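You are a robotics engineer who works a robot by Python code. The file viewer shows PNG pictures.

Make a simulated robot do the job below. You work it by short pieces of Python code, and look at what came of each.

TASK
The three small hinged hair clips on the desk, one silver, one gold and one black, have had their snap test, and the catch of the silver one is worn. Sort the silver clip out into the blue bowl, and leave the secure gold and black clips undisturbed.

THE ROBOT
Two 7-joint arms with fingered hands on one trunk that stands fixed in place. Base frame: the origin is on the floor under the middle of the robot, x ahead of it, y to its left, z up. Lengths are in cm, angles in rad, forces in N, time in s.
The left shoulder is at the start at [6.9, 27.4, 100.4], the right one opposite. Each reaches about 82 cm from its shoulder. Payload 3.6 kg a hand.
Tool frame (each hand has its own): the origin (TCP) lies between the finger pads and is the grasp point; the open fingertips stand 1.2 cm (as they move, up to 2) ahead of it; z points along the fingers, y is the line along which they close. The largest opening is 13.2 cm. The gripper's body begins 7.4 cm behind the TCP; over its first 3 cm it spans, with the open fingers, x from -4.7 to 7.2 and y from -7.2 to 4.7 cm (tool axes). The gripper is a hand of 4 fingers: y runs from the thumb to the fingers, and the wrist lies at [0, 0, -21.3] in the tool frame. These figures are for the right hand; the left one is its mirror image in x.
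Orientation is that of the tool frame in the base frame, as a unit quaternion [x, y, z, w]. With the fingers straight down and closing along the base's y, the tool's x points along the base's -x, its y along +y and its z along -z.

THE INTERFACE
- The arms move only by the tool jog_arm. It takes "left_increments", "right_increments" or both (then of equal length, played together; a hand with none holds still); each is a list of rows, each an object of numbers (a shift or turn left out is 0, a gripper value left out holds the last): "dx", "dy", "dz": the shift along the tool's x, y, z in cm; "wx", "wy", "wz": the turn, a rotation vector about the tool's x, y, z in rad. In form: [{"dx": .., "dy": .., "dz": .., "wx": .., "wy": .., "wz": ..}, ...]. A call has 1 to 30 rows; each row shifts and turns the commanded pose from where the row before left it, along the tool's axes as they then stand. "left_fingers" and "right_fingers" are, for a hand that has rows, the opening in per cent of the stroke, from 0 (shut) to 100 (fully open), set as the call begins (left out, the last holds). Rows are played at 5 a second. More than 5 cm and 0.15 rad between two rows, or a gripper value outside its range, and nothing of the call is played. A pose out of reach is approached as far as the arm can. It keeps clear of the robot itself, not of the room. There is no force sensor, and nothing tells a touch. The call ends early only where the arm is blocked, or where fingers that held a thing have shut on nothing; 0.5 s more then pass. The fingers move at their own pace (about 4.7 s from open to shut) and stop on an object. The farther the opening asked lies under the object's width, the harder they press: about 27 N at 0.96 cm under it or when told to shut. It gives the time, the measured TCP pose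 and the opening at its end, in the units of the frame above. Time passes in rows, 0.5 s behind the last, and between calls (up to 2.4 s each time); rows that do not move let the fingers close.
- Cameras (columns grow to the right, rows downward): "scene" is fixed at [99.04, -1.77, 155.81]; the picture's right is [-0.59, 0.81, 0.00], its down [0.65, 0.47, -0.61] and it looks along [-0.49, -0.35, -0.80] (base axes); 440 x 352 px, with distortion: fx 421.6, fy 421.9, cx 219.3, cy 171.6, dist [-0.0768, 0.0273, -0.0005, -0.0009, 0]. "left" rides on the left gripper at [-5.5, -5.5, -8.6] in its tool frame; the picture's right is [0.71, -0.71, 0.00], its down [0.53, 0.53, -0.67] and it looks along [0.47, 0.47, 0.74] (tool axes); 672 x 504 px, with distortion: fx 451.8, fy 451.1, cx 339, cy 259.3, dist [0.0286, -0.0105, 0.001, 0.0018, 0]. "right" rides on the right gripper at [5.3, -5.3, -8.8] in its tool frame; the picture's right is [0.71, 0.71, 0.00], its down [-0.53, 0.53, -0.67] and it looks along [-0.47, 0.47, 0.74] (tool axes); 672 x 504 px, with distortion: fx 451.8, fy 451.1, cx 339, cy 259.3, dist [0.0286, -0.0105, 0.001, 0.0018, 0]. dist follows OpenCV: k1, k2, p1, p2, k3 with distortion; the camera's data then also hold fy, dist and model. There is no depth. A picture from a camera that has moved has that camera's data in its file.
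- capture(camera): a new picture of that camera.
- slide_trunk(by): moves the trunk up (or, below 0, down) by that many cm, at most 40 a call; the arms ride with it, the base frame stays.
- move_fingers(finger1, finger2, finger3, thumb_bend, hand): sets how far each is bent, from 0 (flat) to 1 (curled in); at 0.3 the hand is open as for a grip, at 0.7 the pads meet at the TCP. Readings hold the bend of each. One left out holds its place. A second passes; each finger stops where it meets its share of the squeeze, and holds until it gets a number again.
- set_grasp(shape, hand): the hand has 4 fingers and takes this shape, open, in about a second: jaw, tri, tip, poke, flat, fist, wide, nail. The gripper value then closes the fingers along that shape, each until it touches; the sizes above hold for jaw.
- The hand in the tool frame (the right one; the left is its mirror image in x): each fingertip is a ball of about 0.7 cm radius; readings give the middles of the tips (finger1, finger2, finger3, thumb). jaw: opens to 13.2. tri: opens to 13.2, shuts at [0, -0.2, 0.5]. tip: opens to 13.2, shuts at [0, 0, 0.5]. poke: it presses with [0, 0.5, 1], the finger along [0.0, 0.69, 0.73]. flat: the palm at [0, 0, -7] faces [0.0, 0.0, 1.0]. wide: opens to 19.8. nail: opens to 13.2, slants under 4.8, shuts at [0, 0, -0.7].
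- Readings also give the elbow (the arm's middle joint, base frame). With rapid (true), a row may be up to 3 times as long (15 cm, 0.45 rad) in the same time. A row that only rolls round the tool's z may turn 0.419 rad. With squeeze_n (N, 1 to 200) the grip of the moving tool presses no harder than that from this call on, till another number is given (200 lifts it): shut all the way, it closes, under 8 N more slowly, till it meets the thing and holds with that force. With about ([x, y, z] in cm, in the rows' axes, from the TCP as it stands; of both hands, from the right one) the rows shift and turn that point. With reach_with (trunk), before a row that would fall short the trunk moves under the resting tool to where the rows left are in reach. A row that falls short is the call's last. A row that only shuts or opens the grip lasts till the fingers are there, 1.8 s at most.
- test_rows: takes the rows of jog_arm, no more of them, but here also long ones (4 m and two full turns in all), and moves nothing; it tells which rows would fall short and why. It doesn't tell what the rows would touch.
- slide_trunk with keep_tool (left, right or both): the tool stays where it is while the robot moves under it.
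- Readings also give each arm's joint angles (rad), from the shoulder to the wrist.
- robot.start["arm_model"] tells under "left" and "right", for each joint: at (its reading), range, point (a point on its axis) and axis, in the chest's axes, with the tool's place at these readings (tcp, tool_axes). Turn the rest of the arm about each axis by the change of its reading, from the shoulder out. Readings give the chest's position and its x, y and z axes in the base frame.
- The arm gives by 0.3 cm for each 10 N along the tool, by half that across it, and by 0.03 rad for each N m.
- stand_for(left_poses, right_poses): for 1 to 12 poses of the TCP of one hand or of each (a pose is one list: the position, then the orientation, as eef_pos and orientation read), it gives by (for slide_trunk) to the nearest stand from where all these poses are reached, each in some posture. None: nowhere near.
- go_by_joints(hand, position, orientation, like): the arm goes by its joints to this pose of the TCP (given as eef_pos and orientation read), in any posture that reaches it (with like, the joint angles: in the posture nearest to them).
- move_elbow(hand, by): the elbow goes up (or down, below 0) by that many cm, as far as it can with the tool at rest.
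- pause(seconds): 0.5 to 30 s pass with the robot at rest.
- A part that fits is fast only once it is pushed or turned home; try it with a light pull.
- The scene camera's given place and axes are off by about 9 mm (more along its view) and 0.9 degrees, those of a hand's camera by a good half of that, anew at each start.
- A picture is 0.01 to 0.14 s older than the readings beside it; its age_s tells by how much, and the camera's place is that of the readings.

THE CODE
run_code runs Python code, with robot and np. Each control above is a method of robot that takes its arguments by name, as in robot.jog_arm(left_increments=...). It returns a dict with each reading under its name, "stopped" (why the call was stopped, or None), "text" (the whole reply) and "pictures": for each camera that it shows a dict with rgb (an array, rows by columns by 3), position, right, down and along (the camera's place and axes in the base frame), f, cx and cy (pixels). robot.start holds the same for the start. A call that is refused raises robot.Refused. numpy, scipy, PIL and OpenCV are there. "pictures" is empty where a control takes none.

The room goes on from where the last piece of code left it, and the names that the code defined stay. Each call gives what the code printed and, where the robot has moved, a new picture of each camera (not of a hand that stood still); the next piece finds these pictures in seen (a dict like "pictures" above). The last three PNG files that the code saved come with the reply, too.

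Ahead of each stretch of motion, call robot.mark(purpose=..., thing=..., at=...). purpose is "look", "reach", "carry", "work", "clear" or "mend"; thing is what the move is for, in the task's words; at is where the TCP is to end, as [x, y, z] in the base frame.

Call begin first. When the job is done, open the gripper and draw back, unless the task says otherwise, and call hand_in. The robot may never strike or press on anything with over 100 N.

Request:
begin()

```text
The code runs in /workdir/runs/start0.
time: 0.0
left_eef_pos: [41.84, -2.56, 97.59]
left_orientation: [0.0, 1.0, -0.001, -0.001]
left_opening: 13.19
left_shape: jaw
left_bend: [0.3, 0.3, 0.3, 0.3]
left_fingertips: [[-7.29, 0.02, 0.57], [-0.02, 7.25, 0.5], [7.32, -0.05, 0.57], [-0.04, -7.3, 0.51]]
left_joint angles: [1.974, 0.417, -1.035, 1.407, -1.318, 1.864, -0.086]
left_elbow: [36.77, 24.42, 109.92]
right_eef_pos: [32.83, -33.79, 100.62]
right_orientation: [0.001, 1.0, 0.0, -0.001]
right_opening: 13.19
right_shape: jaw
right_bend: [0.3, 0.3, 0.3, 0.3]
right_fingertips: [[7.15, -0.03, 0.51], [-0.04, 7.19, 0.56], [-7.18, -0.01, 0.53], [0.0, -7.34, 0.5]]
right_joint angles: [1.506, 1.576, -0.592, 2.105, -0.967, 2.011, 2.665]
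right_elbow: [19.01, -55.15, 108.04]
trunk travel left (down, up): [-25.8, 41.8]
chest position: [2.7, -0.05, 98.14]
chest axes: [[0.9914, 0.0002, -0.1306], [-0.0002, 1.0, 0.0001], [0.1306, 0.0, 0.9914]]
at 0 s; pictures: scene, right, left
```

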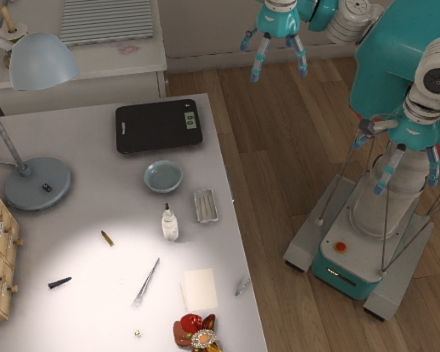

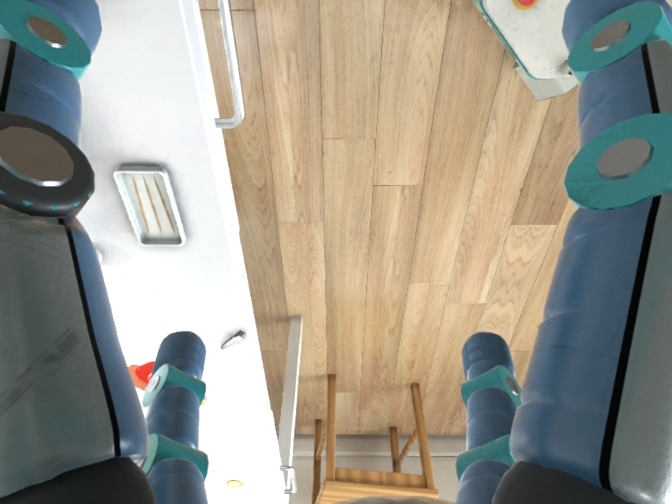

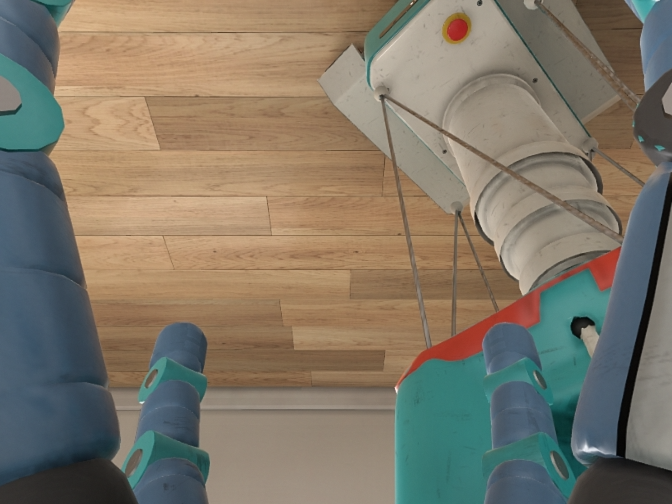

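```python
import numpy as np, cv2
from PIL import Image
s=robot.start
print(s.keys())
for k,p in s['pictures'].items():
    print(k,{a:(b if a!='rgb' else b.shape) for a,b in p.items()})
P=s['pictures']
Image.fromarray(P['scene']['rgb']).resize((1320,1056),Image.LANCZOS).save('a.png')
Image.fromarray(P['right']['rgb']).resize((1344,1008),Image.LANCZOS).save('b.png')
print(s['arm_model'])
```

```text
dict_keys(['stopped', 'text', 'time', 'left_eef_pos', 'left_orientation', 'left_opening', 'left_shape', 'left_bend', 'left_fingertips', 'left_joint angles', 'left_elbow', 'right_eef_pos', 'right_orientation', 'right_opening', 'right_shape', 'right_bend', 'right_fingertips', 'right_joint angles', 'right_elbow', 'trunk travel left (down, up)', 'chest position', 'chest axes', 'pictures', 'arm_model'])
scene {'position': array([ 99.04,  -1.77, 155.81]), 'right': array([-0.5851,  0.811 ,  0.    ]), 'down': array([ 0.6455,  0.4657, -0.6053]), 'along': array([-0.4909, -0.3542, -0.796 ]), 'f': 421.6, 'cx': 219.3, 'cy': 171.6, 'fy': 421.9, 'dist': array([-0.0768,  0.0273, -0.0005, -0.0009,  0.    ]), 'model': 'radial', 'age_s': 0.11, 'rgb': (352, 440, 3)}
right {'position': array([ 27.58, -39.15, 109.54]), 'right': array([-0.707 ,  0.7072,  0.0013]), 'down': array([0.5273, 0.5261, 0.6672]), 'along': array([ 0.4711,  0.4725, -0.7448]), 'f': 451.8, 'cx': 339.0, 'cy': 259.3, 'fy': 451.1, 'dist': array([ 0.0286, -0.0105,  0.001 ,  0.0018,  0.    ]), 'model': 'radial', 'age_s': 0.1, 'rgb': (504, 672, 3)}
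left {'position': array([ 47.35,  -7.86, 106.01]), 'right': array([-7.071e-01, -7.071e-01,  6.000e-04]), 'down': array([-0.5253,  0.5258,  0.669 ]), 'along': array([-0.4734,  0.4729, -0.7432]), 'f': 451.8, 'cx': 339.0, 'cy': 259.3, 'fy': 451.1, 'dist': array([ 0.0286, -0.0105,  0.001 ,  0.0018,  0.    ]), 'model': 'radial', 'age_s': 0.107, 'rgb': (504, 672, 3)}
{'left': {'at': [1.97344, 0.41696, -1.03515, 1.40604, -1.3172, 1.86419, -0.08535], 'range': [[-1.15192, 2.96706], [-0.40143, 2.56563], [-2.56563, 2.56563], [0.03491, 2.51327], [-2.86234, 2.86234], [-2.00713, 2.00713], [-3.00197, 3.00197]], 'point': [[1.89, 21.46, 0.14], [3.74, 27.44, 2.81], [12.29, 27.41, 6.62], [31.92, 24.51, 16.2], [35.0, 16.18, 19.99], [35.85, -2.5, 25.82], [36.57, -2.5, 20.37]], 'axis': [[0.0003, -0.9554, -0.2955], [-0.3926, -0.2718, 0.8786], [-0.9134, 0.0035, -0.4071], [0.3925, -0.2574, -0.883], [-0.0435, 0.9538, -0.2973], [0.9878, 0.0856, 0.1301], [-0.1306, 0.0, 0.9914]], 'slides': [False, False, False, False, False, False, False], 'tcp': [38.63, -2.5, 4.71], 'tool_axes': [[-0.9914, -0.0003, -0.1306], [-0.0003, 1.0, 0.0], [0.1306, 0.0, -0.9914]]}, 'right': {'at': [1.50674, 1.57516, -0.59202, 2.10522, -0.96691, 2.01132, 2.66477], 'range': [[-1.15192, 2.96706], [-0.40143, 2.56563], [-2.56563, 2.56563], [0.03491, 2.51327], [-2.86234, 2.86234], [-2.00713, 2.00713], [-3.00197, 3.00197]], 'point': [[1.89, -21.45, 0.14], [3.89, -27.7, 1.94], [6.61, -36.31, 4.42], [14.66, -55.25, 12.29], [19.54, -49.57, 18.4], [26.5, -33.82, 27.74], [27.22, -33.83, 22.29]], 'axis': [[-0.0003, -0.9553, 0.2956], [-0.0632, -0.295, -0.9534], [0.2904, -0.9194, 0.2652], [-0.7571, -0.0513, 0.6513], [0.3557, 0.8039, 0.4767], [-0.881, 0.4587, -0.1162], [0.1306, -0.0003, -0.9914]], 'slides': [False, False, False, False, False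, False, False], 'tcp': [29.28, -33.83, 6.63], 'tool_axes': [[-0.9914, -0.0004, -0.1306], [-0.0004, 1.0, -0.0003], [0.1306, -0.0003, -0.9914]]}}
at 0 s; pictures: a.png, b.png
```

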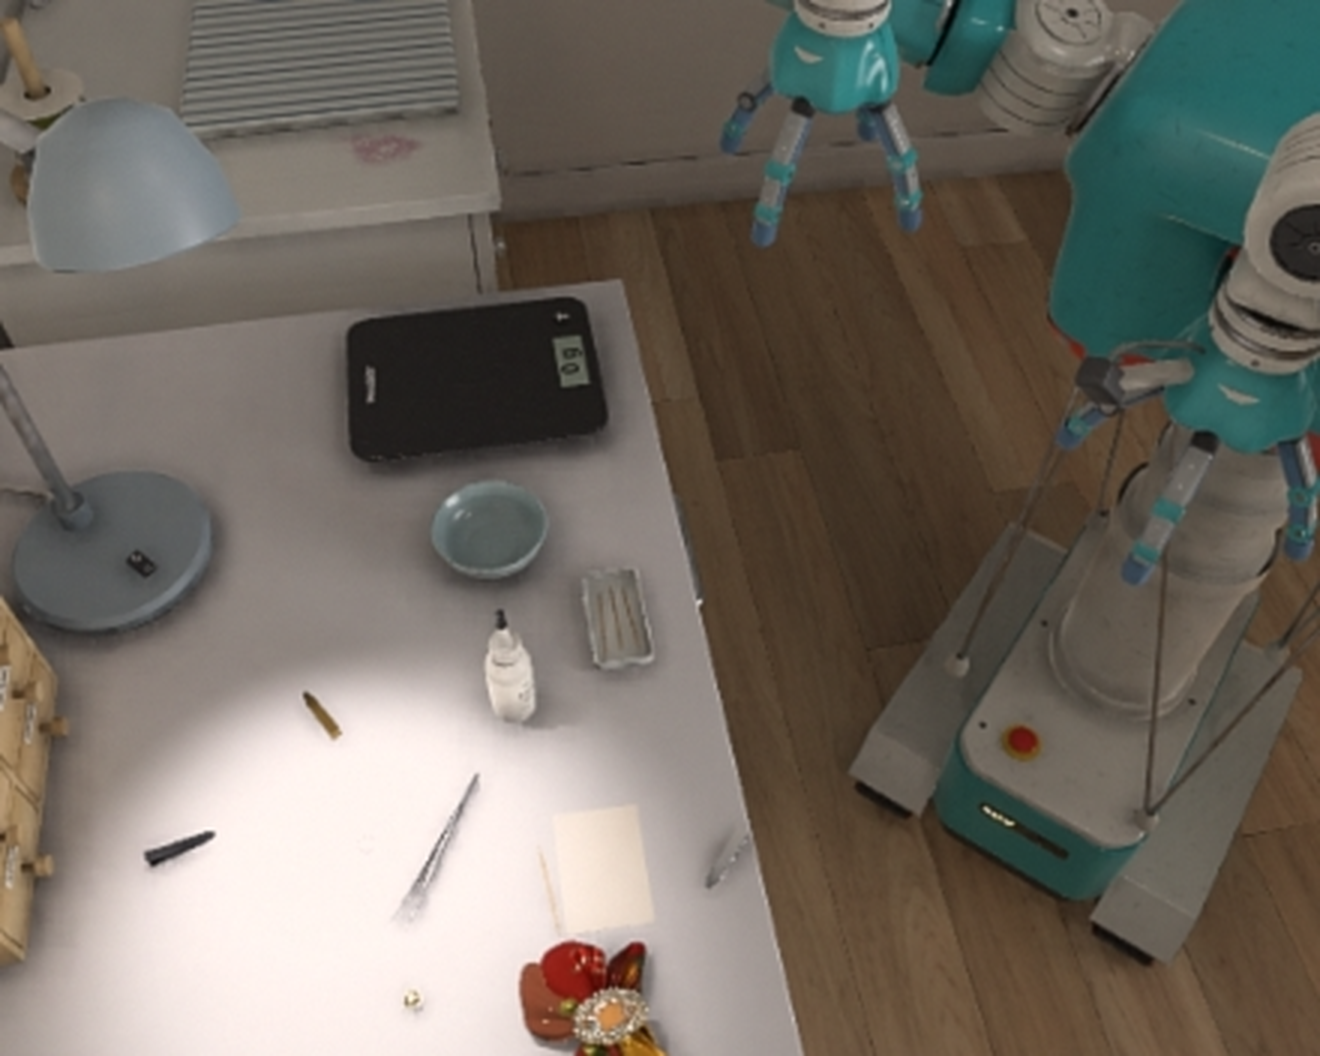

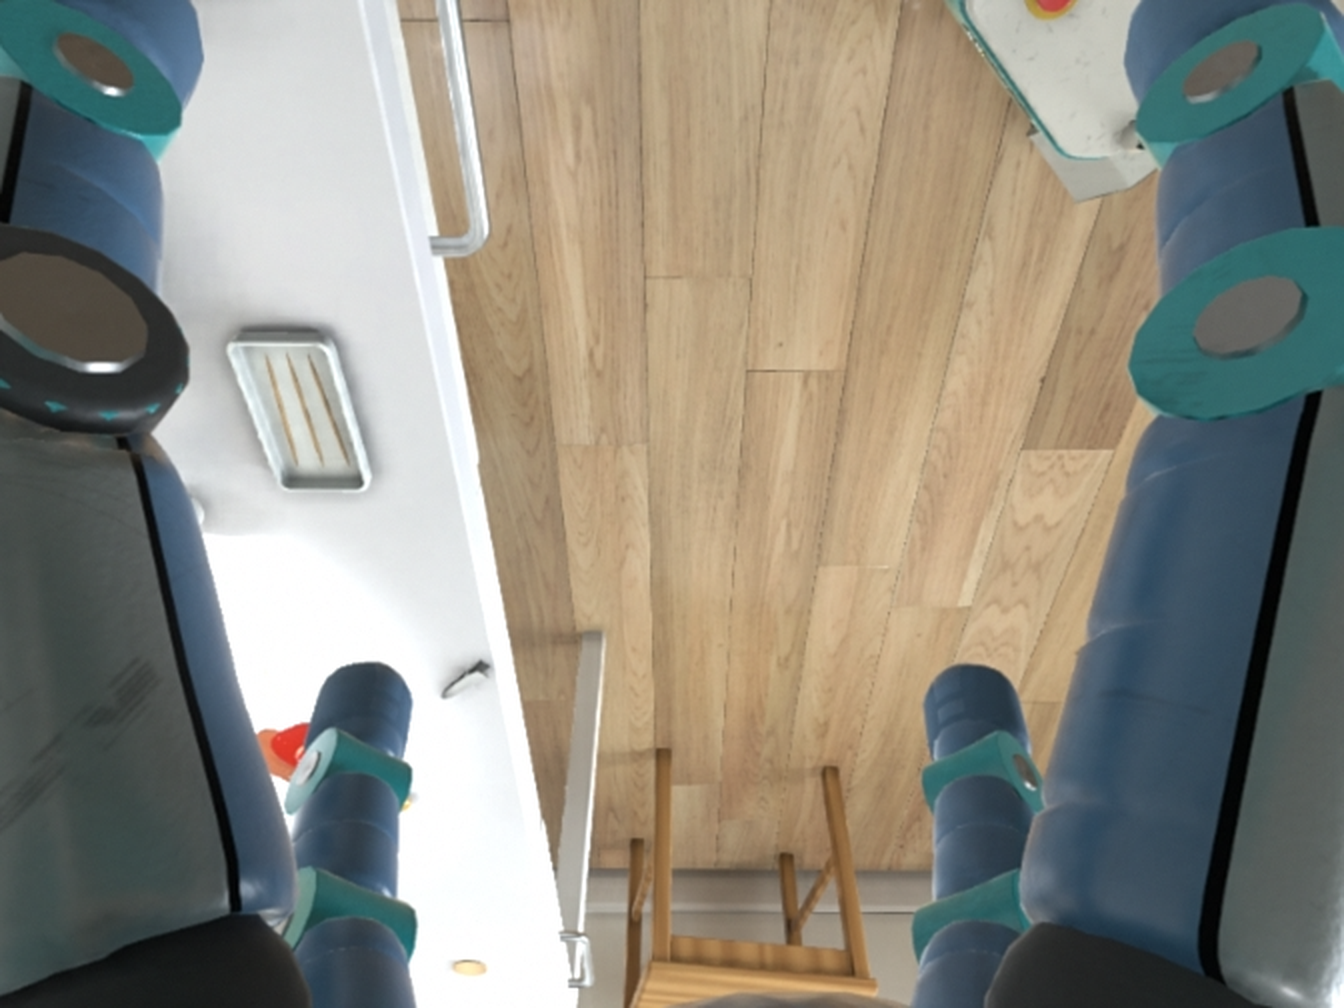

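```python
def ray(p,uv):
    K=np.array([[p['f'],0,p['cx']],[0,p['fy'],p['cy']],[0,0,1]])
    n=cv2.undistortPoints(np.array([[uv]],float),K,np.array(p['dist'],float))[0,0]
    d=n[0]*np.array(p['right'])+n[1]*np.array(p['down'])+np.array(p['along'])
    return np.array(p['position'],float),d/np.linalg.norm(d)
def onz(p,uv,z):
    o,d=ray(p,uv); return o+d*(z-o[2])/d[2]
def tri(*obs):
    A=np.zeros((3,3));b=np.zeros(3);rs=[ray(p,uv) for p,uv in obs]
    for o,d in rs:
        M=np.eye(3)-np.outer(d,d);A+=M;b+=M@o
    x=np.linalg.solve(A,b)
    return x,[round(float(np.linalg.norm(np.cross(x-o,d))),2) for o,d in rs]
def proj(p,X):
    K=np.array([[p['f'],0,p['cx']],[0,p['fy'],p['cy']],[0,0,1]])
    R=np.array([p['right'],p['down'],p['along']])
    c=(np.atleast_2d(X)-p['position'])@R.T
    return cv2.projectPoints(c.astype(float),np.zeros(3),np.zeros(3),K,np.array(p['dist'],float))[0][:,0]
def crop(p,x0,y0,x1,y1,k,name):
    Image.fromarray(p['rgb'][y0:y1,x0:x1]).resize(((x1-x0)*k,(y1-y0)*k),Image.BICUBIC).save(name)
np.set_printoptions(precision=2,suppress=True)
crop(P['scene'],135,150,275,310,7,'a.png')
crop(P['right'],100,150,280,370,5,'b.png')
crop(P['right'],210,320,260,360,20,'c.png')
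```

```text
at 0 s; pictures: a.png, b.png, c.png
```

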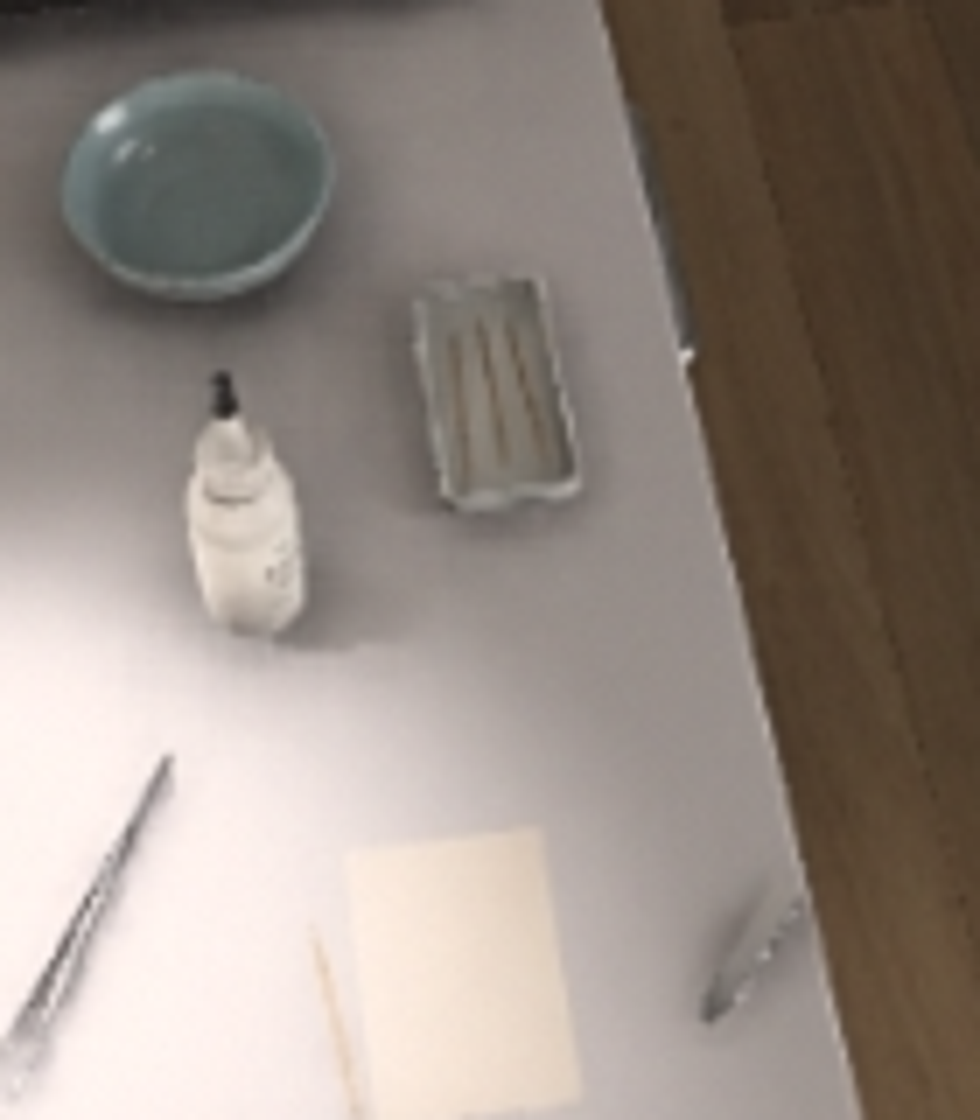

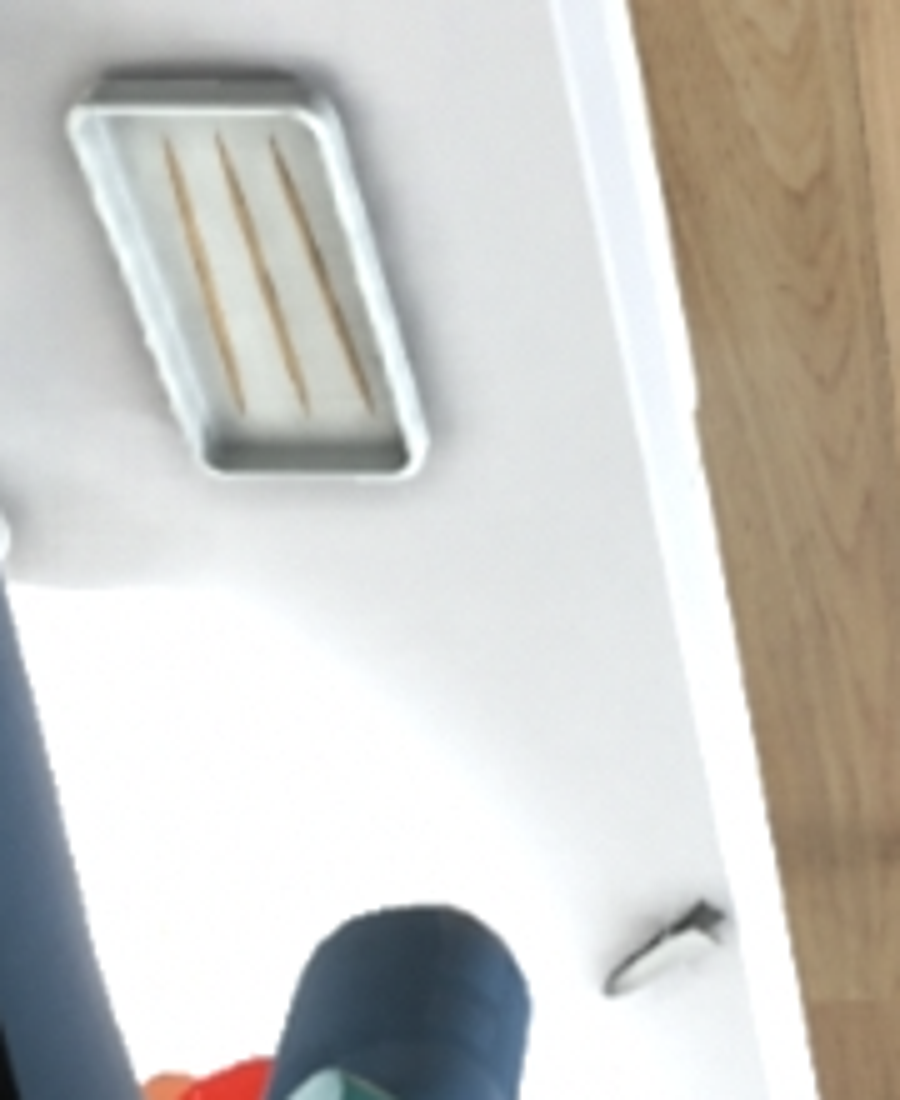

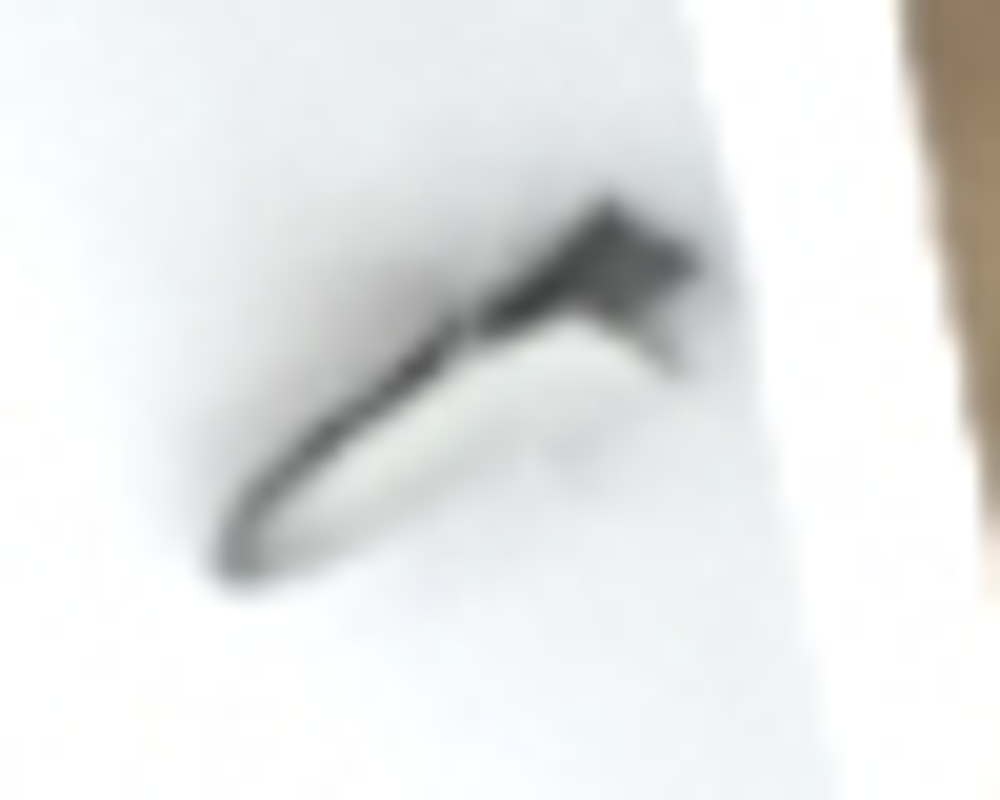

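```python
S=P['scene'];Rr=P['right']
fs=lambda x,y:(135+x/7-.5,150+y/7-.5)
fr=lambda x,y:(100+x/5-.5,150+y/5-.5)
pairs={'tip':(fs(708,1020),(221.3,348.5)),
'tp1a':(fs(455,335),fr(165,137)),'tp1b':(fs(467,480),fr(243,415)),
'tp2a':(fs(482,318),fr(218,135)),'tp2b':(fs(505,465),fr(308,415)),
'tp3a':(fs(512,318),fr(272,137)),'tp3b':(fs(540,460),fr(373,415)),
'tr1':(fs(415,287),fr(72,108)),'tr2':(fs(543,275),fr(322,105)),'tr3':(fs(582,492),fr(425,475)),'tr4':(fs(450,505),fr(205,475))}
for k,(a,b) in pairs.items(): print(k,*tri((S,a),(Rr,b)))
for z in (72,74,76):
    print('z',z)
    for k,uv in {'tip':fs(708,1020),'tail':fs(795,890),'bowl':fs(198,185),'bowlL':fs(62,190),'bowlR':fs(335,175),'glue':fs(255,610),'edge0':(207.5,93.5),'edge1':(267,351),'gold':(107,238),'black':(60,282),'flower':(197,332),'lampbase':(37,183)}.items(): print('  ',k,onz(S,uv,z))
```

```text
tip [ 71.7  -16.88  74.05] [0.47, 0.47]
tp1a [ 56.95 -37.31  73.34] [0.48, 0.48]
tp1b [ 61.4  -33.2   73.92] [0.63, 0.63]
tp2a [ 56.01 -36.75  73.67] [0.58, 0.58]
tp2b [ 60.31 -32.4   74.15] [0.7, 0.7]
tp3a [ 55.38 -36.    73.6 ] [0.55, 0.55]
tp3b [ 59.45 -31.54  74.13] [0.77, 0.77]
tr1 [ 56.75 -38.94  74.44] [0.62, 0.62]
tr2 [ 53.7  -35.85  74.26] [0.62, 0.62]
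tr3 [ 59.78 -29.85  74.34] [0.58, 0.58]
tr4 [ 62.75 -32.97  74.49] [0.52, 0.52]
z 72
   tip [ 71.24 -17.68  72.  ]
   tail [ 66.36 -17.86  72.  ]
   bowl [ 56.65 -49.64  72.  ]
   bowlL [ 59.65 -53.42  72.  ]
   bowlR [ 53.46 -45.98  72.  ]
   glue [ 68.53 -37.14  72.  ]
   edge0 [ 26.19 -58.57  72.  ]
   edge1 [76.88 -6.51 72.  ]
   gold [ 77.27 -48.55  72.  ]
   black [ 90.72 -49.19  72.  ]
   flower [ 81.82 -19.56  72.  ]
   lampbase [ 76.67 -73.61  72.  ]
z 74
   tip [ 71.9 -17.3  74. ]
   tail [ 67.14 -17.48  74.  ]
   bowl [ 57.66 -48.5   74.  ]
   bowlL [ 60.59 -52.18  74.  ]
   bowlR [ 54.55 -44.92  74.  ]
   glue [ 69.26 -36.3   74.  ]
   edge0 [ 27.93 -57.21  74.  ]
   edge1 [77.41 -6.4  74.  ]
   gold [ 77.79 -47.43  74.  ]
   black [ 90.92 -48.06  74.  ]
   flower [ 82.23 -19.14  74.  ]
   lampbase [ 77.2 -71.9  74. ]
z 76
   tip [ 72.57 -16.92  76.  ]
   tail [ 67.92 -17.09  76.  ]
   bowl [ 58.67 -47.36  76.  ]
   bowlL [ 61.53 -50.95  76.  ]
   bowlR [ 55.64 -43.87  76.  ]
   glue [ 69.99 -35.46  76.  ]
   edge0 [ 29.67 -55.86  76.  ]
   edge1 [77.94 -6.29 76.  ]
   gold [ 78.31 -46.31  76.  ]
   black [ 91.11 -46.92  76.  ]
   flower [ 82.64 -18.71  76.  ]
   lampbase [ 77.73 -70.18  76.  ]
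at 0 s; pictures: none, as the robot has not moved
```

```python
from scipy.spatial.transform import Rotation as Rot, Slerp
def topdown(p,z,x0,x1,y0,y1,k,name,grid=5):
    # picture: x up, y to the left
    xs=x1-(np.arange(int((x1-x0)*k))+.5)/k; ys=y1-(np.arange(int((y1-y0)*k))+.5)/k
    X,Y=np.meshgrid(xs,ys,indexing='ij')
    uv=proj(p,np.c_[X.ravel(),Y.ravel(),np.full(X.size,z)]).reshape(X.shape+(2,)).astype(np.float32)
    im=cv2.remap(p['rgb'],uv[...,0],uv[...,1],cv2.INTER_CUBIC).copy()
    ov=im.copy()
    for x in np.arange(np.ceil(x0/grid)*grid,x1,grid):
        r=int((x1-x)*k);cv2.line(ov,(0,r),(im.shape[1],r),(0,160,0),1)
    for y in np.arange(np.ceil(y0/grid)*grid,y1,grid):
        c=int((y1-y)*k);cv2.line(ov,(c,0),(c,im.shape[0]),(0,160,0),1)
    im=cv2.addWeighted(im,.6,ov,.4,0)
    for x in np.arange(np.ceil(x0/grid)*grid,x1,grid): cv2.putText(im,'%g'%x,(2,int((x1-x)*k)-2),0,.5,(255,0,0),1)
    for y in np.arange(np.ceil(y0/grid)*grid,y1,grid): cv2.putText(im,'%g'%y,(int((y1-y)*k)+2,14),0,.5,(255,0,0),1)
    Image.fromarray(im).save(name)
topdown(S,73.8,35,95,-75,-5,16,'a.png')
R0=Rot.from_quat([0,1,0,0])
def ori(tilt=0,yaw=0): return Rot.from_euler('z',yaw,degrees=True)*Rot.from_euler('y',-tilt,degrees=True)*R0
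for t in (0,10,15,20,25):
    q=list(ori(t).as_quat())
    print(t,ori(t).as_matrix()[:,2],robot.stand_for(right_poses=[[69.3,-17.1,74]+q,[69.3,-17.1,82]+q,[58.7,-47.4,76]+list(R0.as_quat())])['text'])
```

```text
0 [ 0.  0. -1.] by: None
10 [ 0.17  0.   -0.98] by: None
15 [ 0.26  0.   -0.97] by: -10.0
20 [ 0.34  0.   -0.94] by: -10.0
25 [ 0.42  0.   -0.91] by: -10.0
at 0 s; pictures: scene, a.png
```

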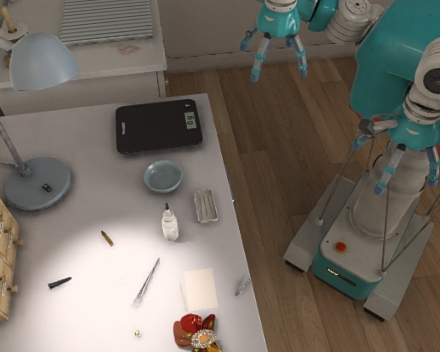

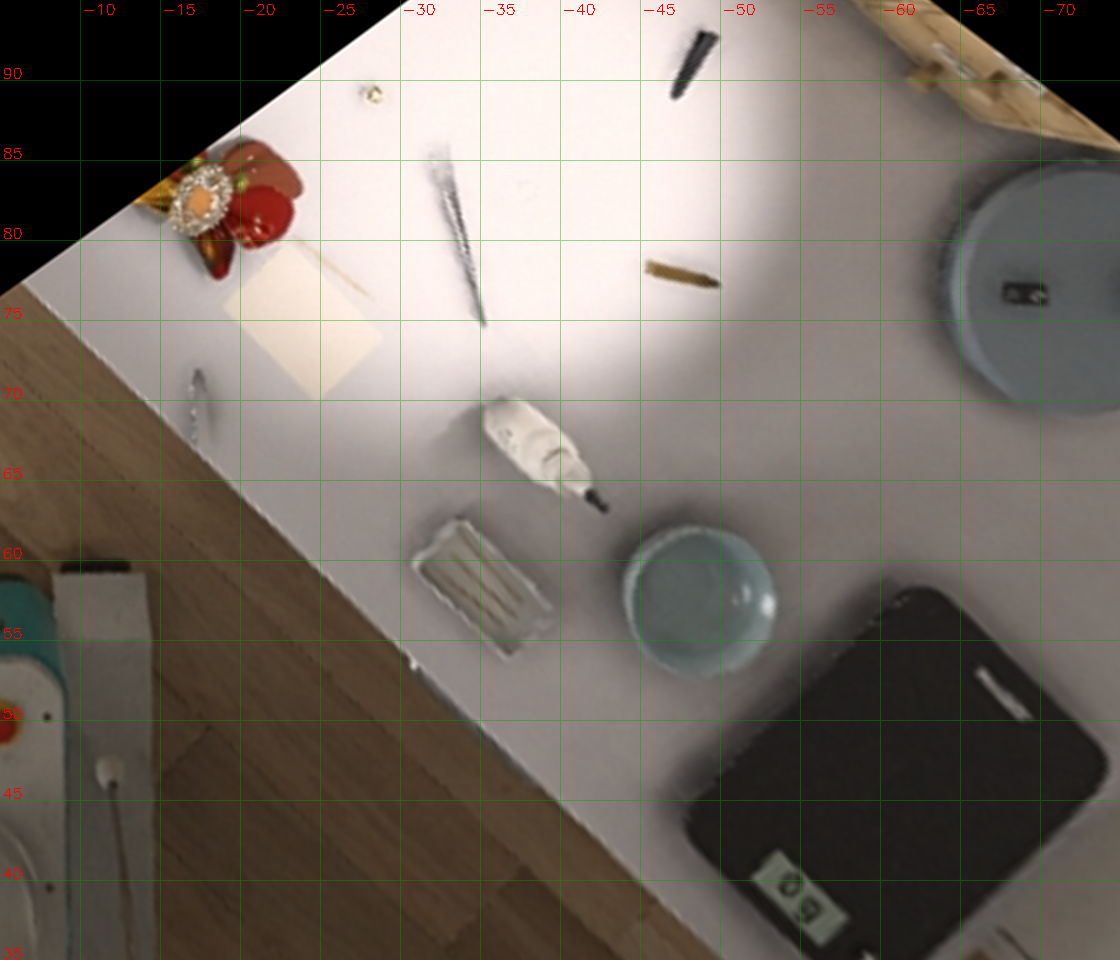

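```python
cur=dict(s)
def pose(r,h='right'): return np.array(r[h+'_eef_pos'],float),Rot.from_quat(r[h+'_orientation'])
def rows_from(p0,R0_,poses):
    rows=[];p,R=np.array(p0,float),R0_
    for q,Q in poses:
        d=R.inv().apply(np.array(q)-p);w=(R.inv()*Q).as_rotvec()
        rows.append(dict(zip(('dx','dy','dz','wx','wy','wz'),map(float,np.r_[d,w]))));p,R=np.array(q,float),Q
    return rows
p0,Q0=pose(cur)
for t in (15,20,25,30,35):
    r=robot.test_rows(right_increments=rows_from(p0,Q0,[([67,-17.1,84],ori(t)),([69.3,-17.1,74],ori(t))]))
    print(t,r['text'])
    print('   ',robot.stand_for(right_poses=[[69.3,-17.1,74]+list(ori(t).as_quat())])['text'])
for t in (0,5,10): print(t,robot.stand_for(right_poses=[[69.3,-17.1,74]+list(ori(t).as_quat())])['text'])
am=s['arm_model']['right']
pts=np.array(am['point']);print(np.linalg.norm(np.diff(pts,axis=0),axis=1))
```

```text
15 every row is in reach
right fingertips at the last pose, as now bent (base frame): [[62.4, -17.1, 71.9], [69.3, -9.9, 73.8], [76.3, -17.0, 75.6], [69.3, -24.4, 73.8]]
    by: -20.0
20 every row is in reach
right fingertips at the last pose, as now bent (base frame): [[62.6, -17.1, 71.3], [69.3, -9.9, 73.8], [76.1, -17.0, 76.3], [69.4, -24.4, 73.8]]
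    by: -20.0
25 every row is in reach
right fingertips at the last pose, as now bent (base frame): [[62.9, -17.1, 70.7], [69.4, -9.9, 73.8], [75.9, -17.0, 76.8], [69.4, -24.4, 73.8]]
    by: -20.0
30 every row is in reach
right fingertips at the last pose, as now bent (base frame): [[63.2, -17.1, 70.2], [69.4, -9.9, 73.8], [75.7, -17.0, 77.4], [69.5, -24.4, 73.8]]
    by: -20.0
35 every row is in reach
right fingertips at the last pose, as now bent (base frame): [[63.6, -17.1, 69.7], [69.5, -9.9, 73.8], [75.4, -17.0, 78.0], [69.5, -24.4, 73.8]]
    by: -20.0
0 by: None
5 by: None
10 by: -20.0
[ 6.8   9.36 22.03  9.66 19.59  5.5 ]
at 0 s; pictures: scene
```

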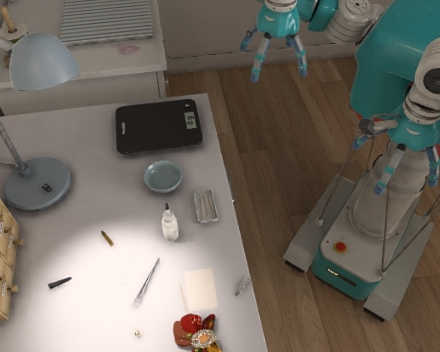

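```python
for t in (8,12,15,18):
    G=np.array([69.5,-17.1,73.5]);Q=ori(t);z=Q.as_matrix()[:,2]
    r=robot.test_rows(right_increments=rows_from(p0,Q0,[(G-8*z,Q),(G,Q),(G+[0,0,4],Q),([54,-33,86],ori(4,-10)),([58.5,-47.5,82],ori(0,-20)),([58.5,-47.5,74.5],ori(0,-20))]))
    print(t,r['text'])
crop(S,165,300,235,352,16,'a.png')
crop(Rr,120,350,220,420,10,'b.png')
```

```text
8 right hand would fall short: row 2 (row 2: the arm is stretched; short by 0.8 cm and 0.0 rad; another posture of the arm reaches the last pose; with reach_with the robot looks for a place from which the rows are in reach)
right fingertips at the last pose, as now bent (base frame): [[51.7, -45.0, 74.2], [60.9, -40.7, 74.2], [65.2, -49.9, 74.2], [56.0, -54.4, 74.2]]
12 every row is in reach
right fingertips at the last pose, as now bent (base frame): [[51.7, -45.0, 74.2], [60.9, -40.7, 74.2], [65.2, -49.9, 74.2], [56.0, -54.4, 74.2]]
15 every row is in reach
right fingertips at the last pose, as now bent (base frame): [[51.7, -45.0, 74.2], [60.9, -40.7, 74.2], [65.2, -49.9, 74.2], [56.0, -54.4, 74.2]]
18 every row is in reach
right fingertips at the last pose, as now bent (base frame): [[51.7, -45.0, 74.2], [60.9, -40.7, 74.2], [65.2, -49.9, 74.2], [56.0, -54.4, 74.2]]
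at 0 s; pictures: scene, a.png, b.png
```

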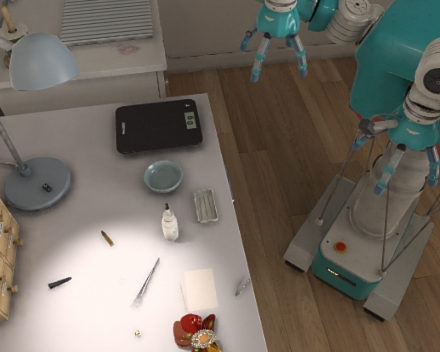

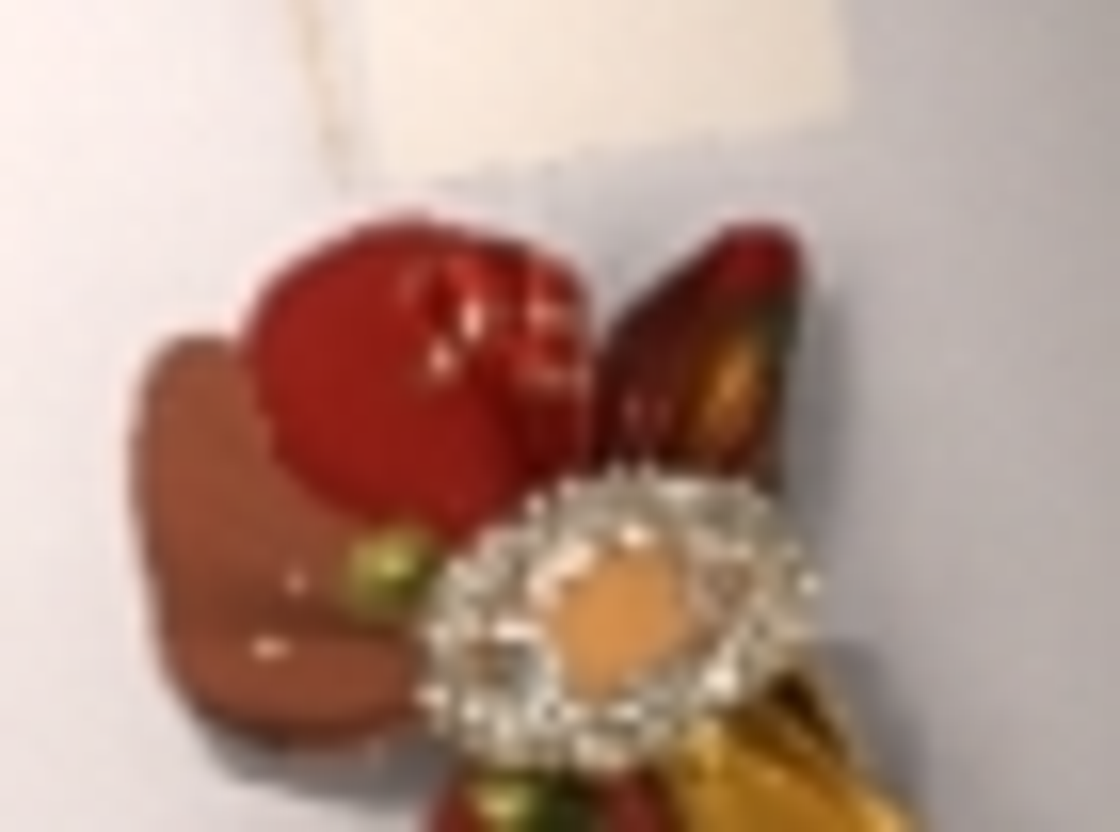

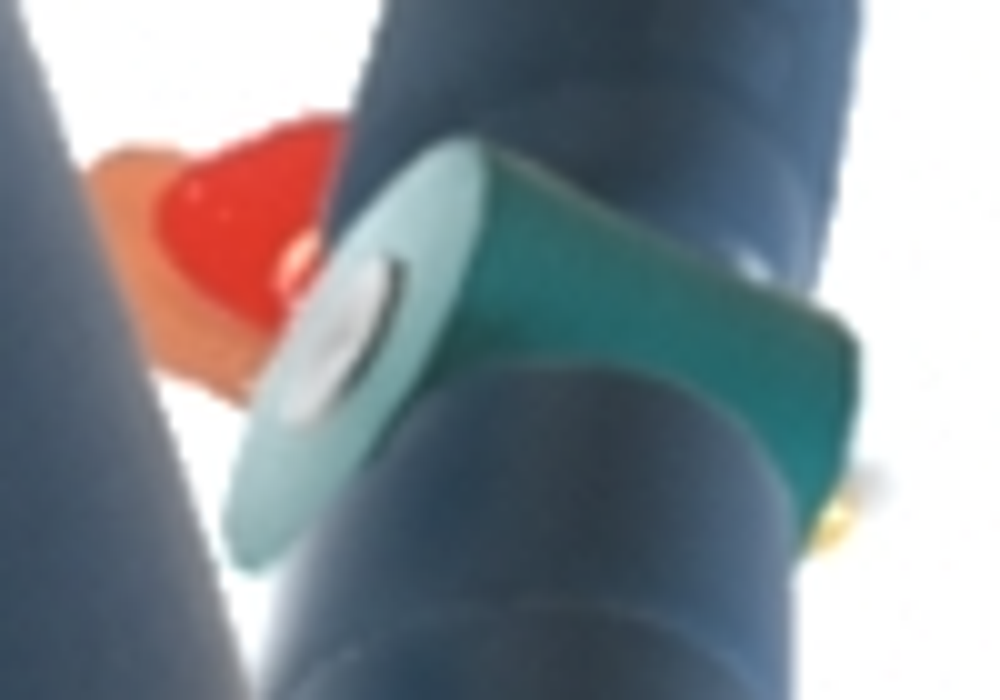

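```python
robot.mark(purpose="reach",thing="silver hair clip",at=[69.3,-17.1,74.0])
cur=robot.set_grasp(shape='nail',hand='right')
print(cur['text'])
```

```text
time: 0.9
left_eef_pos: [41.89, -2.54, 97.61]
left_orientation: [0.0, 1.0, -0.001, -0.001]
left_opening: 13.19
left_shape: jaw
left_bend: [0.3, 0.3, 0.3, 0.3]
left_fingertips: [[-7.29, 0.02, 0.57], [-0.02, 7.25, 0.5], [7.32, -0.05, 0.57], [-0.04, -7.3, 0.51]]
left_joint angles: [1.974, 0.417, -1.035, 1.403, -1.318, 1.866, -0.087]
left_elbow: [36.77, 24.42, 109.92]
right_eef_pos: [32.78, -33.78, 100.58]
right_orientation: [0.001, 1.0, 0.0, -0.001]
right_opening: 13.2
right_shape: nail
right_bend: [0.07, 0.3, 0.07, 0.24]
right_fingertips: [[9.37, -0.06, -0.67], [-0.04, 7.19, 0.56], [-9.37, 0.0, -0.64], [0.0, -7.34, 0.5]]
right_joint angles: [1.506, 1.576, -0.592, 2.107, -0.965, 2.011, 2.665]
right_elbow: [18.98, -55.47, 108.46]
trunk travel left (down, up): [-25.8, 41.8]
chest position: [2.7, -0.06, 98.14]
chest axes: [[0.9914, 0.0002, -0.1306], [-0.0002, 1.0, 0.0001], [0.1306, 0.0, 0.9914]]
at 1 s; pictures: scene
```

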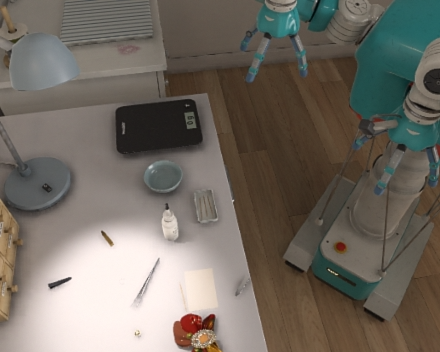

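```python
def ease(n):
    t=np.arange(1,n+1)/n; return t*t*(3-2*t)
def line(p,R,q,Q,n,e=True):
    sl=Slerp([0,1],Rot.concatenate([R,Q])); ts=ease(n) if e else np.arange(1,n+1)/n
    return [(np.array(p)+(np.array(q)-np.array(p))*t,sl(min(t,1))) for t in ts]
p0,Q0=pose(cur)
Q=ori(18);G=np.array([69.3,-17.1,74.0]);pre=G-7.5*Q.as_matrix()[:,2]
path=line(p0,Q0,pre,Q,20)
cur=robot.jog_arm(right_increments=rows_from(p0,Q0,path),right_fingers=19)
cmd=path[-1]
def show(r):
    print(r['stopped'],r['time'])
    for k in ('eef_pos','orientation','opening','bend','fingertips','joint angles','elbow'): print(' ',k,r['right_'+k])
show(cur);print(cmd[0],cmd[1].as_quat())
```

```text
None 5.8
  eef_pos [66.87, -17.07, 81.51]
  orientation [0.0, 0.988, -0.001, 0.156]
  opening 2.51
  bend [0.09, 0.68, 0.09, 0.56]
  fingertips [[9.18, 0.02, -0.63], [0.04, 1.82, -0.74], [-9.23, 0.02, -0.57], [-0.02, -1.91, -0.68]]
  joint angles [1.618, 0.654, -1.215, 1.089, -1.794, 1.395, 2.349]
  elbow [37.41, -34.84, 100.62]
[ 66.98 -17.1   81.13] [ 0.    0.99 -0.    0.16]
at 6 s; pictures: scene, right
```

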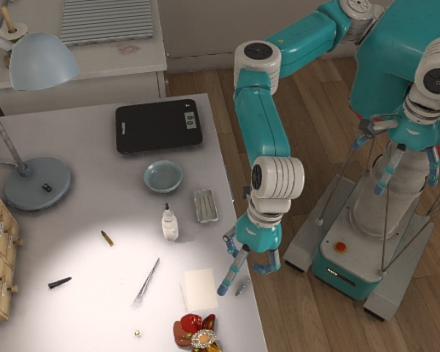

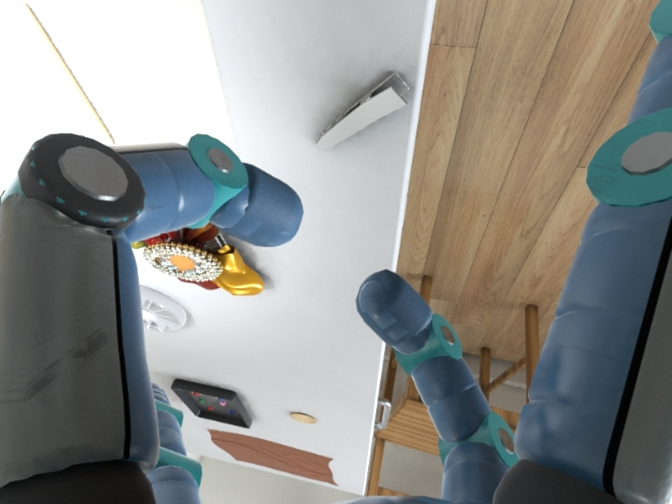

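```python
c1=robot.capture(camera='right');H1=c1['pictures']['right']
print(c1['text'])
print({a:b for a,b in H1.items() if a!='rgb'});print(seen['right']['position'])
crop(H1,300,55,440,165,8,'a.png')
im=cv2.resize(H1['rgb'],None,fx=2,fy=2,interpolation=cv2.INTER_CUBIC)
r=c1 if 'right_eef_pos' in c1 else cur
p,Qm=pose(r)
for t in r['right_fingertips']+[[0,0,0]]:
    X=p+Qm.apply(t);uv=proj(H1,X)[0];d=(X-H1['position'])@H1['along']
    print(t,uv,d)
    if abs(uv).max()<2000: cv2.circle(im,(int(uv[0]*2+.5),int(uv[1]*2+.5)),int(2*.7*451/d) if any(t) else 4,(255,0,0),1)
Image.fromarray(im).save('b.png')
```

```text
taken
{'position': array([ 59.09, -22.32,  88.12]), 'right': array([-0.67,  0.71, -0.22]), 'down': array([0.29, 0.53, 0.8 ]), 'along': array([ 0.68,  0.47, -0.56]), 'f': 451.8, 'cx': 339.0, 'cy': 259.3, 'fy': 451.1, 'dist': array([ 0.03, -0.01,  0.  ,  0.  ,  0.  ]), 'model': 'radial', 'age_s': 0.098}
[ 59.09 -22.32  88.12]
[9.18, 0.02, -0.63] [784.67 -57.55] 6.680369307905902
[0.04, 1.82, -0.74] [386.86 306.31] 11.768416760992965
[-9.23, 0.02, -0.57] [145.18 407.78] 15.424733429956188
[-0.02, -1.91, -0.68] [274.68 225.94] 10.07851847349225
[0, 0, 0] [336.23 251.2 ] 11.477597
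at 6 s; pictures: a.png, b.png
```

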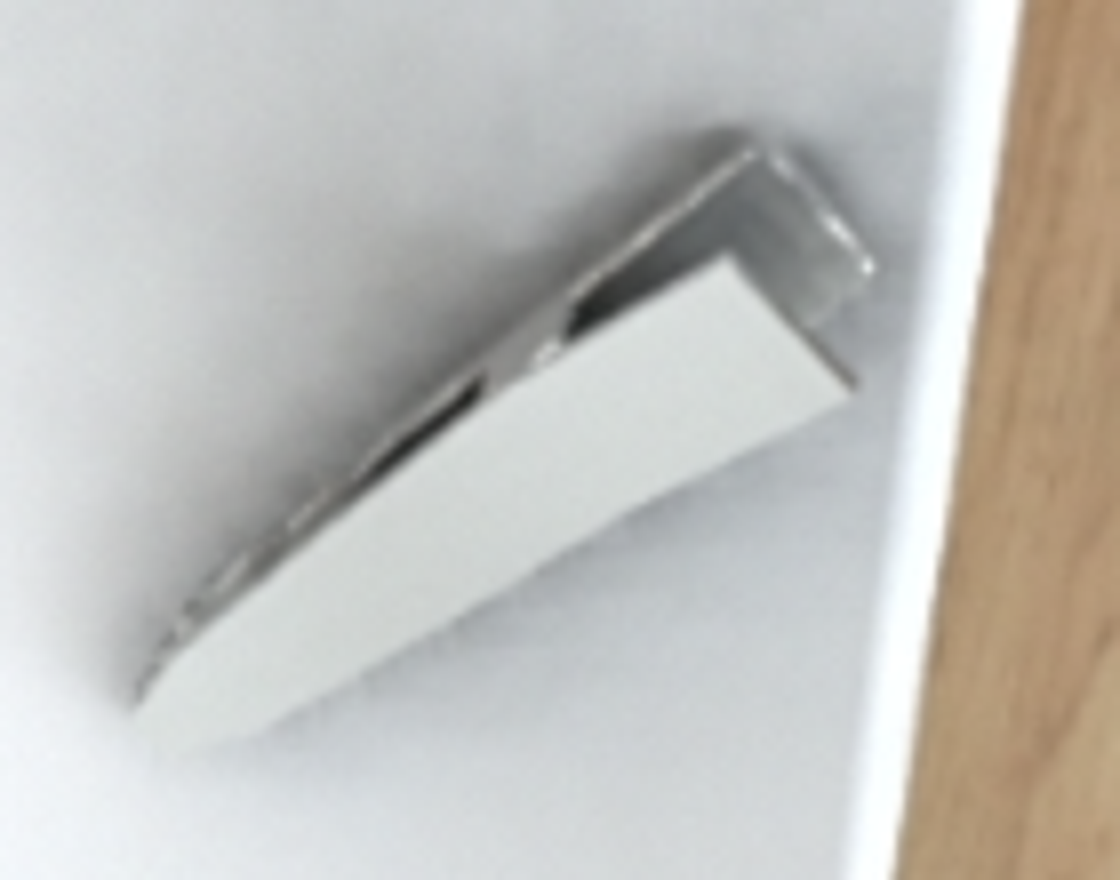

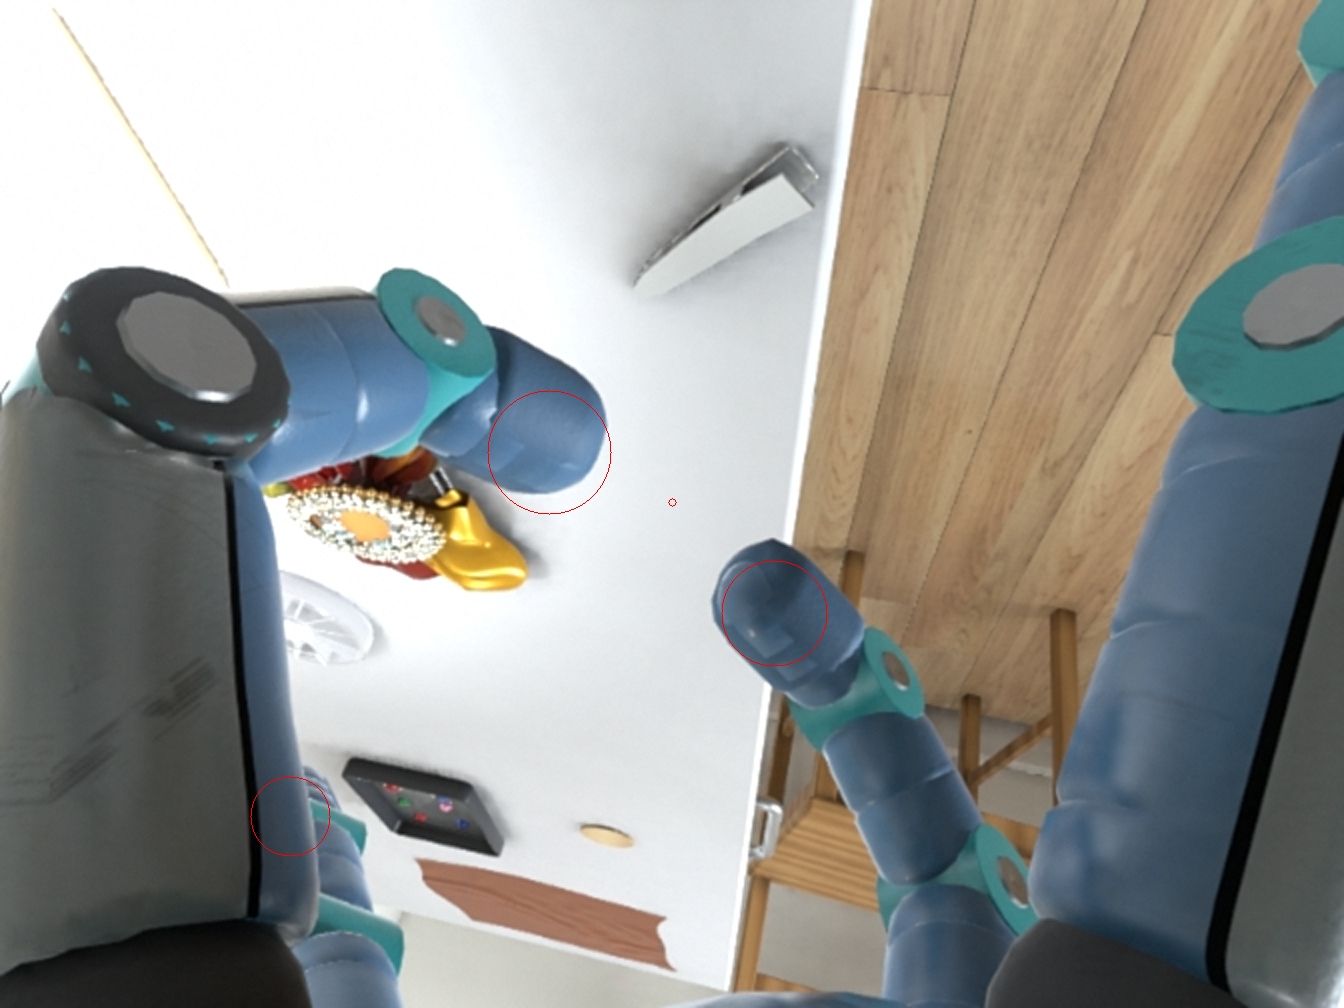

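```python
fh=lambda x,y:(300+x/8-.5,55+y/8-.5)
f0=lambda x,y:(210+x/20-.5,320+y/20-.5)
h2=lambda x,y:(x/2-.5,y/2-.5)
feat={'bn':(f0(610,195),fh(758,145)),'bf':(f0(705,265),fh(876,270)),'tn':(f0(572,310),fh(724,255)),'tf':(f0(685,378),fh(858,392)),'tip':(f0(230,575),fh(146,735)),
'disc':(h2(469,967),h2(607,835)),'leg1':(h2(663,749),h2(855,552)),'leg2':(h2(830,768),h2(1062,610)),'leg3':(h2(786,855),h2(970,696))}
for k,(a,b) in feat.items(): print(k,*tri((Rr,a),(H1,b)))
def mont(items,name):
    ims=[np.array(Image.fromarray(p['rgb'][y0:y0+h,x0:x0+w]).resize((w*k,h*k),Image.BICUBIC)) for p,x0,y0,w,h,k in items]
    Image.fromarray(np.hstack(ims)).save(name)
mont([(Rr,140,315,80,80,8),(Rr,450,315,80,80,8)],'a.png')
mont([(H1,230,170,80,80,8),(H1,350,260,80,80,8)],'b.png')
p,Qm=pose(s)
for t in s['right_fingertips']:
    X=p+Qm.apply(t);print(t,proj(Rr,X)[0],(X-Rr['position'])@Rr['along'],proj(S,X)[0]*3+1)
p,Qm=pose(s,'left')
for t in s['left_fingertips']:
    X=p+Qm.apply(t);print(t,proj(S,X)[0]*3+1)
```

```text
bn [ 66.14 -17.34  74.55] [0.05, 0.05]
bf [ 65.97 -16.72  74.82] [0.04, 0.04]
tn [ 66.01 -17.48  75.58] [0.07, 0.07]
tf [ 65.89 -16.75  75.75] [0.05, 0.05]
tip [ 70.28 -17.03  74.96] [0.08, 0.08]
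disc [103.58   9.35  73.95] [0.21, 0.21]
leg1 [141.66  70.45   3.01] [0.16, 0.16]
leg2 [124.15 103.23   0.33] [0.26, 0.26]
leg3 [155.16 125.11   0.23] [0.25, 0.25]
[7.15, -0.03, 0.51] [610.65  22.66] 8.642409510154977 [890.22 125.15]
[-0.04, 7.19, 0.56] [489.11 349.39] 15.48897009277782 [930.87 214.85]
[-7.18, -0.01, 0.53] [191.44 348.73] 15.425395609148781 [785.94 228.79]
[0.0, -7.34, 0.5] [66.29 15.94] 8.546349897118205 [753.25 136.81]
[-7.29, 0.02, 0.57] [1157.38  568.39]
[-0.02, 7.25, 0.5] [1319.36  543.81]
[7.32, -0.05, 0.57] [1243.91  413.53]
[-0.04, -7.3, 0.51] [1092.33  433.01]
at 6 s; pictures: a.png, b.png
```

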